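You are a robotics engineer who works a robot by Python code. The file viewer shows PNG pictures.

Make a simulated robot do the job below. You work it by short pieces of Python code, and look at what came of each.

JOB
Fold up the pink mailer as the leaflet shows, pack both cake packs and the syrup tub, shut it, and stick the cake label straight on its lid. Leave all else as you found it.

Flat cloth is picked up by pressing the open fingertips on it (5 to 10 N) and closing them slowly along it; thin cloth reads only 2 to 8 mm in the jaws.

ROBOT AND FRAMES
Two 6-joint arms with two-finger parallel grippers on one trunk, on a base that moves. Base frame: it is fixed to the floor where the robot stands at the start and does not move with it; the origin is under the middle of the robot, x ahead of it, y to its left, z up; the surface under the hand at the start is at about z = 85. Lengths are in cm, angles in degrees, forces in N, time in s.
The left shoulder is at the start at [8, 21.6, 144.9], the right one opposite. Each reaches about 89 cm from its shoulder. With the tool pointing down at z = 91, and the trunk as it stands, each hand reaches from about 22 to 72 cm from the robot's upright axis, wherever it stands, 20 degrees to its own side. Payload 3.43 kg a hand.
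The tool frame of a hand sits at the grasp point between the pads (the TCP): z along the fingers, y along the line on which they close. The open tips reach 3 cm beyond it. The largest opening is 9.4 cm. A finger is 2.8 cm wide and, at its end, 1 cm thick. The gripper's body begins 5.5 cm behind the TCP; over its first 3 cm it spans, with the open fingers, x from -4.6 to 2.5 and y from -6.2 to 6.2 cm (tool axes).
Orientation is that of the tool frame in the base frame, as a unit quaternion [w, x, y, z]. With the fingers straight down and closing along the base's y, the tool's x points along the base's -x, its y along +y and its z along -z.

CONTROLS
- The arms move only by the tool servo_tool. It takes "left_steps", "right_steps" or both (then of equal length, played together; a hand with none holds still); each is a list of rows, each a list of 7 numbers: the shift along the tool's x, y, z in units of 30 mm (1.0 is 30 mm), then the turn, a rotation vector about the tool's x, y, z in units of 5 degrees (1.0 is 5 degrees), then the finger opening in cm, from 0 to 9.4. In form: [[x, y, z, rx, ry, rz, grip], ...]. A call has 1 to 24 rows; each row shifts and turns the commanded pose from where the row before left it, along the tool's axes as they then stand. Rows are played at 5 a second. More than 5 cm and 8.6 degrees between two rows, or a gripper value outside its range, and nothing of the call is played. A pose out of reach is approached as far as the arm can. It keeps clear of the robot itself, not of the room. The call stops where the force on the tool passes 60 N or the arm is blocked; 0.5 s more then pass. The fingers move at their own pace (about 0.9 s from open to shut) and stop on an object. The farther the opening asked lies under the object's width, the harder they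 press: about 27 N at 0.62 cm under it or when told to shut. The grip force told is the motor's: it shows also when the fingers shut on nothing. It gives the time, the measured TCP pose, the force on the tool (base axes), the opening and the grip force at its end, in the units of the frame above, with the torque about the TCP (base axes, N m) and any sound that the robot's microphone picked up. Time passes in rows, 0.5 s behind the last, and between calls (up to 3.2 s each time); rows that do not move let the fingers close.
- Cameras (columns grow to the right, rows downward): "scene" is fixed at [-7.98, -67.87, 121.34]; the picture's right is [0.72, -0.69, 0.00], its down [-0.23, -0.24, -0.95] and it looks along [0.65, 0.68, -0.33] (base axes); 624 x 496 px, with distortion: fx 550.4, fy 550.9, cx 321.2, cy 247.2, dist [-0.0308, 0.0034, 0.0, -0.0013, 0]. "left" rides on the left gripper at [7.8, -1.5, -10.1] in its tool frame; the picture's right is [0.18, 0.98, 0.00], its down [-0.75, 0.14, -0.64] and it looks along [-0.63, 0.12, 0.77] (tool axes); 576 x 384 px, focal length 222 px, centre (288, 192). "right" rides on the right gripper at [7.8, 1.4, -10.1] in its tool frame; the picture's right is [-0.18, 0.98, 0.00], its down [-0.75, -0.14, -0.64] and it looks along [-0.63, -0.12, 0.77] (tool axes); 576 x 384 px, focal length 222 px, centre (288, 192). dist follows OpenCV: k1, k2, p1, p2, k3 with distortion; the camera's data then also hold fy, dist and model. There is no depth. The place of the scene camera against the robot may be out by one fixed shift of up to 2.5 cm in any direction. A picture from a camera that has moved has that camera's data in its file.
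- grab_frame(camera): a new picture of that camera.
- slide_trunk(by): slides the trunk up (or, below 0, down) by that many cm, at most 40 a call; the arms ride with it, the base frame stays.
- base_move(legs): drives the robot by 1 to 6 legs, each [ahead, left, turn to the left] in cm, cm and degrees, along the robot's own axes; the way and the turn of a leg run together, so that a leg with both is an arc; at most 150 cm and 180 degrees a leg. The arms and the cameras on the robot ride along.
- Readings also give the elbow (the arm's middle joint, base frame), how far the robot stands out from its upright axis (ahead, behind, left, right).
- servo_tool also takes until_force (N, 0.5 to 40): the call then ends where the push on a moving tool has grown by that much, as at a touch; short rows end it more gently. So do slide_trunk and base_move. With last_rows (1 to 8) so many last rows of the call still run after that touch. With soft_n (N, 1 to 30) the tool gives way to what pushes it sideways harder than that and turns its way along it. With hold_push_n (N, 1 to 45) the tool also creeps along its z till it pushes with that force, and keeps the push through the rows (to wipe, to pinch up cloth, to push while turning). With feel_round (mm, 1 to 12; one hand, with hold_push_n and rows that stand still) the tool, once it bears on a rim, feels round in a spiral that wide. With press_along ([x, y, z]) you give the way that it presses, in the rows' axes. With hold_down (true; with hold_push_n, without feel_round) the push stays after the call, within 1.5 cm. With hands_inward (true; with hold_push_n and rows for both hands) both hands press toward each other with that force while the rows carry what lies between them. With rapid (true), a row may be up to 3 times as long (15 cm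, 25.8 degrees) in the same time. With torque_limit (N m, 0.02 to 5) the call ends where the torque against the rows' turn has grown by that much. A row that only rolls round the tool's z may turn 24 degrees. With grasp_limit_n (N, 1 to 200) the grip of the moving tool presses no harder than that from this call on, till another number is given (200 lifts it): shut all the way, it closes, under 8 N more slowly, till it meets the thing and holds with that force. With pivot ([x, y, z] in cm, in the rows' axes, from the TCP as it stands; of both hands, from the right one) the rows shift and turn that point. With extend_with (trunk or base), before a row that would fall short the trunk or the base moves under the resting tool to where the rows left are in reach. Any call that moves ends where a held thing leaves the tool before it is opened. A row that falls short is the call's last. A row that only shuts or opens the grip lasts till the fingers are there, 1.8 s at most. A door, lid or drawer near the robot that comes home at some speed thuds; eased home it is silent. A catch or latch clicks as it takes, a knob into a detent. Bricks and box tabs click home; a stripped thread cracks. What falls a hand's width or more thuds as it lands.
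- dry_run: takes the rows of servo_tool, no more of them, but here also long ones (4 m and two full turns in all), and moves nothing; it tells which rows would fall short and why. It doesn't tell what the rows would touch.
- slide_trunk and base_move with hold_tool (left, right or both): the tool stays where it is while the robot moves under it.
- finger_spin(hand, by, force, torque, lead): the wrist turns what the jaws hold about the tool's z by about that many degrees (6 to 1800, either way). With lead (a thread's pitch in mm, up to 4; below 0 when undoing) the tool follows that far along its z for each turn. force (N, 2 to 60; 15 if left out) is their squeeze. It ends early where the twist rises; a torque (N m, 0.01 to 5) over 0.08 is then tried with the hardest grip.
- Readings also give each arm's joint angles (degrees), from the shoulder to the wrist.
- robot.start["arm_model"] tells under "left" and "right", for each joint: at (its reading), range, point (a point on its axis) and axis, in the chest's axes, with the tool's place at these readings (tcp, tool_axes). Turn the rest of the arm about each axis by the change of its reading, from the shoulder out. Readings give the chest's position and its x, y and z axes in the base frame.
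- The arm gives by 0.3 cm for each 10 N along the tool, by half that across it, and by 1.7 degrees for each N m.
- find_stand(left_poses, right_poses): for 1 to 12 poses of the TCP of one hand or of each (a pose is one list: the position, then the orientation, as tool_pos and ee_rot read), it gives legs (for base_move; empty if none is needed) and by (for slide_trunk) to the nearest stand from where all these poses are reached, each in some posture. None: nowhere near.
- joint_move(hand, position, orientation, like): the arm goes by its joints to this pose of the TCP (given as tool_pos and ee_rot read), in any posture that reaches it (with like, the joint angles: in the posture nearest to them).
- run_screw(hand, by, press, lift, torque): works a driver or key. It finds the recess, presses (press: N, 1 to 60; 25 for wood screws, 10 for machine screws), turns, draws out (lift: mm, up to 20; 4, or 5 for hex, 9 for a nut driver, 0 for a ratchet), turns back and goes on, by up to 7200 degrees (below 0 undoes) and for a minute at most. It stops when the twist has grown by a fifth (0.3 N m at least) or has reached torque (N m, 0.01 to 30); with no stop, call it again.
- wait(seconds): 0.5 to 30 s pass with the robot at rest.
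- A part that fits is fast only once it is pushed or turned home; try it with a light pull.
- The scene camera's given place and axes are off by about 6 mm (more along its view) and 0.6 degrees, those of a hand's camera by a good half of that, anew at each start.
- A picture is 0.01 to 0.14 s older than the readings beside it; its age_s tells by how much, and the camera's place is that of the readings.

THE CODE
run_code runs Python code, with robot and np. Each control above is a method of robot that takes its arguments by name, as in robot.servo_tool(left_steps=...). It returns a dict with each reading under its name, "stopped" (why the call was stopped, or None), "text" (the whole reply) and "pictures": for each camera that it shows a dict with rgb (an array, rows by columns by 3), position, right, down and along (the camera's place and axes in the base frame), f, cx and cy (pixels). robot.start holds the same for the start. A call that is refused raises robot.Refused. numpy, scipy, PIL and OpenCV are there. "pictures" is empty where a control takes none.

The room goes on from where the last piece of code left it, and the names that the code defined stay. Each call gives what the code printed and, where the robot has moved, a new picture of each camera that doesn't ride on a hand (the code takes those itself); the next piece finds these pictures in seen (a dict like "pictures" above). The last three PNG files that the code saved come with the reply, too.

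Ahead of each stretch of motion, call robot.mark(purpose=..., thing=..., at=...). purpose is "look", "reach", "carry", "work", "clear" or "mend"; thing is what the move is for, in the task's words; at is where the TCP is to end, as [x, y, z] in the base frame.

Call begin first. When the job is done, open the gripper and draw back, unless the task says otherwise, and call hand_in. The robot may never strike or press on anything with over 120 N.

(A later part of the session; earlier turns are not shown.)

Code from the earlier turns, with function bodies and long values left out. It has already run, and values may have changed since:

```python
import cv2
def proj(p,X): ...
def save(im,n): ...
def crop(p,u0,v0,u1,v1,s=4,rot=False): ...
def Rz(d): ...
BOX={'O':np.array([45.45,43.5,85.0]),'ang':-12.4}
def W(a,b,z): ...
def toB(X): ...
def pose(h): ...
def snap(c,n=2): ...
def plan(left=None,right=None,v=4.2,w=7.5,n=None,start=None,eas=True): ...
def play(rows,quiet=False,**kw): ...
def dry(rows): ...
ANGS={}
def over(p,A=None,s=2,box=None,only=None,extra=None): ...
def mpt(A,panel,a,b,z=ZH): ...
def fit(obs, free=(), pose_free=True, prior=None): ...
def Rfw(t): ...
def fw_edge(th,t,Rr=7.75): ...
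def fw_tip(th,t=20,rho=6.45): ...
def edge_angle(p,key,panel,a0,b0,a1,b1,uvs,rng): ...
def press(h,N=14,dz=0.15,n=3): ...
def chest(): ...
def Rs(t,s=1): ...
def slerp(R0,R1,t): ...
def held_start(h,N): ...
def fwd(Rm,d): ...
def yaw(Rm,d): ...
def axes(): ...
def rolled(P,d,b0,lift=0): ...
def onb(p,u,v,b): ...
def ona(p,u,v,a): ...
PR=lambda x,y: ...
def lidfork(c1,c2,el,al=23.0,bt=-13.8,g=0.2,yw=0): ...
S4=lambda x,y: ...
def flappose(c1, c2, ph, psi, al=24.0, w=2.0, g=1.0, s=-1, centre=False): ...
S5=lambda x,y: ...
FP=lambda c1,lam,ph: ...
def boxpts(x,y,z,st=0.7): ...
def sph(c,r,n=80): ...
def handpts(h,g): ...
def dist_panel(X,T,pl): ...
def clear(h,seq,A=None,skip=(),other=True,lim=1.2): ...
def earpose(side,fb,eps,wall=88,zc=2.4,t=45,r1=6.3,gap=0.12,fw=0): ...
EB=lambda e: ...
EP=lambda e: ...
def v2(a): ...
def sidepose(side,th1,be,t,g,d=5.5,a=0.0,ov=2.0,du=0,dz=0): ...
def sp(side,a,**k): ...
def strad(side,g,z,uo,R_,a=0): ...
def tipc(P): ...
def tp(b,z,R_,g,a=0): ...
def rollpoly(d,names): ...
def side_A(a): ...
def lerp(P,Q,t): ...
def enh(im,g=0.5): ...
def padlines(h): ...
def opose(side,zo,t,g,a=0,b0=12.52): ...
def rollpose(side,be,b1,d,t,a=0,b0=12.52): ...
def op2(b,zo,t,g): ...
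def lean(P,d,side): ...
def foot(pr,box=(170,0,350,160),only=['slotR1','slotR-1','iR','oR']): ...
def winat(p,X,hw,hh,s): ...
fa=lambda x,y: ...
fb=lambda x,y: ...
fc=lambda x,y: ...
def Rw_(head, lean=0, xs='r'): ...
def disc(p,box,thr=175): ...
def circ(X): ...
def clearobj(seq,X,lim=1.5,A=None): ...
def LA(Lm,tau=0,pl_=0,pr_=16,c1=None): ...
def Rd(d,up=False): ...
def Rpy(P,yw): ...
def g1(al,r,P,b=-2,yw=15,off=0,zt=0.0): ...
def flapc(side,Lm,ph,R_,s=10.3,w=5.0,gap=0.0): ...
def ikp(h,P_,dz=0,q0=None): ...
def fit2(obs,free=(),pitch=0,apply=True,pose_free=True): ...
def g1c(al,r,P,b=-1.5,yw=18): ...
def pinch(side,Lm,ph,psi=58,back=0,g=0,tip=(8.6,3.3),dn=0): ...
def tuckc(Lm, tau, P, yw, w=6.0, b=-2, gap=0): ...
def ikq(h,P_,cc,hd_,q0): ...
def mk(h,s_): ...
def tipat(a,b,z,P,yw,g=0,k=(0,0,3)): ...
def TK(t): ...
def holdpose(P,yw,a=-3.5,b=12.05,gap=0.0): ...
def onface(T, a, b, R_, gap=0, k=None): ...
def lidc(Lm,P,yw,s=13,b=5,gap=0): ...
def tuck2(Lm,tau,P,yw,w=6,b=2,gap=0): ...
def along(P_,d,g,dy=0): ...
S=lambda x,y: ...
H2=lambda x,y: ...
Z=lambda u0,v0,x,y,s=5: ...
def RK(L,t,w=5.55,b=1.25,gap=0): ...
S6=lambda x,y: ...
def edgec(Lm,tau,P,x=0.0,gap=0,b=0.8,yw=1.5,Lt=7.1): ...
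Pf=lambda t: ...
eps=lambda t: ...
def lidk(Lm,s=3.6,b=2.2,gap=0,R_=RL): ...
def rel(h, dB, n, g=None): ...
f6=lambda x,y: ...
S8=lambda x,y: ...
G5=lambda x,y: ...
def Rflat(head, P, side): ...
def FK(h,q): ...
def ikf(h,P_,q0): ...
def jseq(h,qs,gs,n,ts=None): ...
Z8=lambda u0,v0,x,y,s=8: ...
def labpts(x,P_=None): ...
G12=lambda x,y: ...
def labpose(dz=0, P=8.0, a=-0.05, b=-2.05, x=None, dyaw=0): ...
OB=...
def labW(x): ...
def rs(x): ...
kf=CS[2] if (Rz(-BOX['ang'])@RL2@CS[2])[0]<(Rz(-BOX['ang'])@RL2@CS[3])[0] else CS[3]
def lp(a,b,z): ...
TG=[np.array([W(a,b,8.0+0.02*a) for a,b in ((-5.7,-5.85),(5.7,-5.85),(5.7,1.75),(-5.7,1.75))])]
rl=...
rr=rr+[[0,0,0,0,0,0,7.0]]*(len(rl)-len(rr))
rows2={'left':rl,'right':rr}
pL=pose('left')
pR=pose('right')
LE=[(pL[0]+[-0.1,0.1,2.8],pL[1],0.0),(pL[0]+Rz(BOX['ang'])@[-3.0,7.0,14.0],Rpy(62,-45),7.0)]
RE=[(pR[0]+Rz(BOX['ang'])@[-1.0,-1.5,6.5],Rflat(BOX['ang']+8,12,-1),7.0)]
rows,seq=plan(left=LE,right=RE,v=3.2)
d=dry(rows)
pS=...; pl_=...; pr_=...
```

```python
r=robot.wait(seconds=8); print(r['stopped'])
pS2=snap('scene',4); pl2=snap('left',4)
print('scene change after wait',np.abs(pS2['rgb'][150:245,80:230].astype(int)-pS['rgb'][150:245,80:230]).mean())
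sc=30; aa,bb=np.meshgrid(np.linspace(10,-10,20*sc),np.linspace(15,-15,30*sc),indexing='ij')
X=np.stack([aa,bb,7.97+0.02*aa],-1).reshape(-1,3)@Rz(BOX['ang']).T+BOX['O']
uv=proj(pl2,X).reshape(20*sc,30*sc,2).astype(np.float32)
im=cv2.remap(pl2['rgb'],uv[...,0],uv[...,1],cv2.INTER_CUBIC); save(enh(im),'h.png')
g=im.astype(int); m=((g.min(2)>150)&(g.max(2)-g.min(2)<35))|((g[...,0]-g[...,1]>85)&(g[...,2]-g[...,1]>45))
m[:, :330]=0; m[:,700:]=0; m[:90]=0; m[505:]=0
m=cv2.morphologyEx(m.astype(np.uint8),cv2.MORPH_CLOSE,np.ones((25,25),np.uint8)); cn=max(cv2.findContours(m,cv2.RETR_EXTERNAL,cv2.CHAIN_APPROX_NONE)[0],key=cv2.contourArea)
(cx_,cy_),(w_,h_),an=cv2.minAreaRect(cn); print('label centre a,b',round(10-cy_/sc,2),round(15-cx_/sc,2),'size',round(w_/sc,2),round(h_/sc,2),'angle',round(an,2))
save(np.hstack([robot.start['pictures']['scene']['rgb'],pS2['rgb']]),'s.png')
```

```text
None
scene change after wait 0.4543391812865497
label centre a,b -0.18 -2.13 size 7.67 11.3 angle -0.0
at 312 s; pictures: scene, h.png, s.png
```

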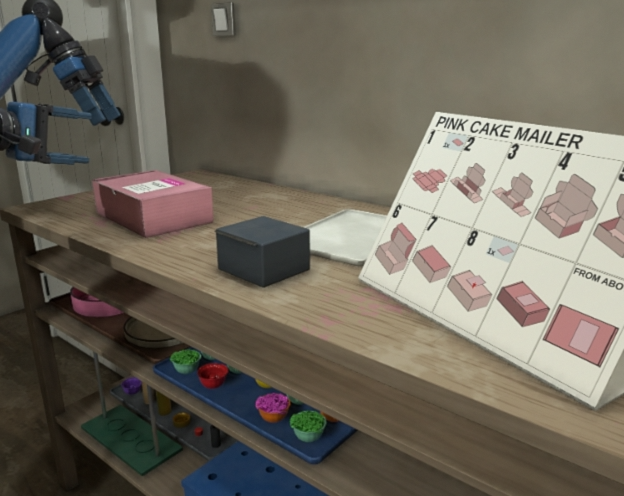

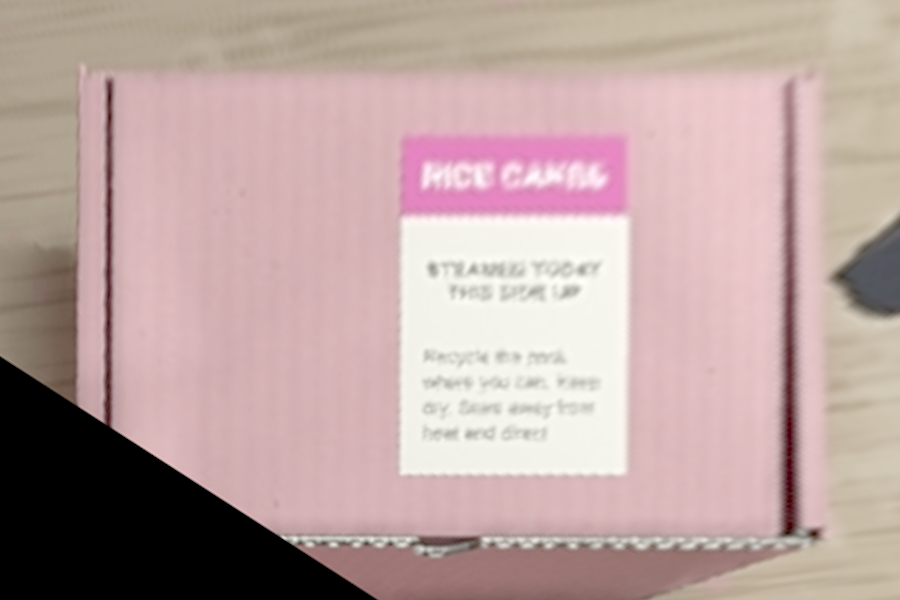

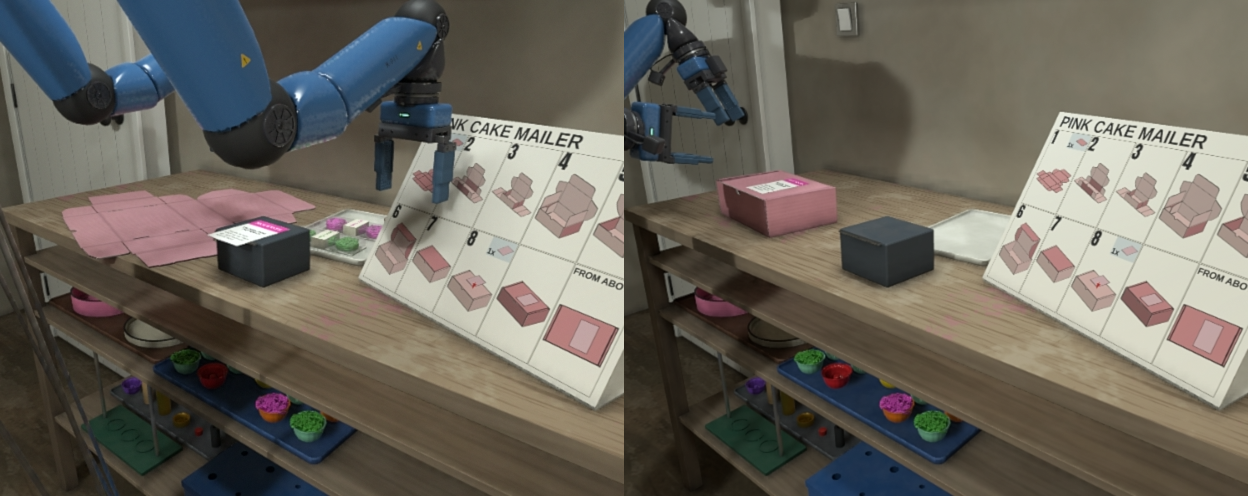

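Request:
hand_in()

```text
Handed in.
```

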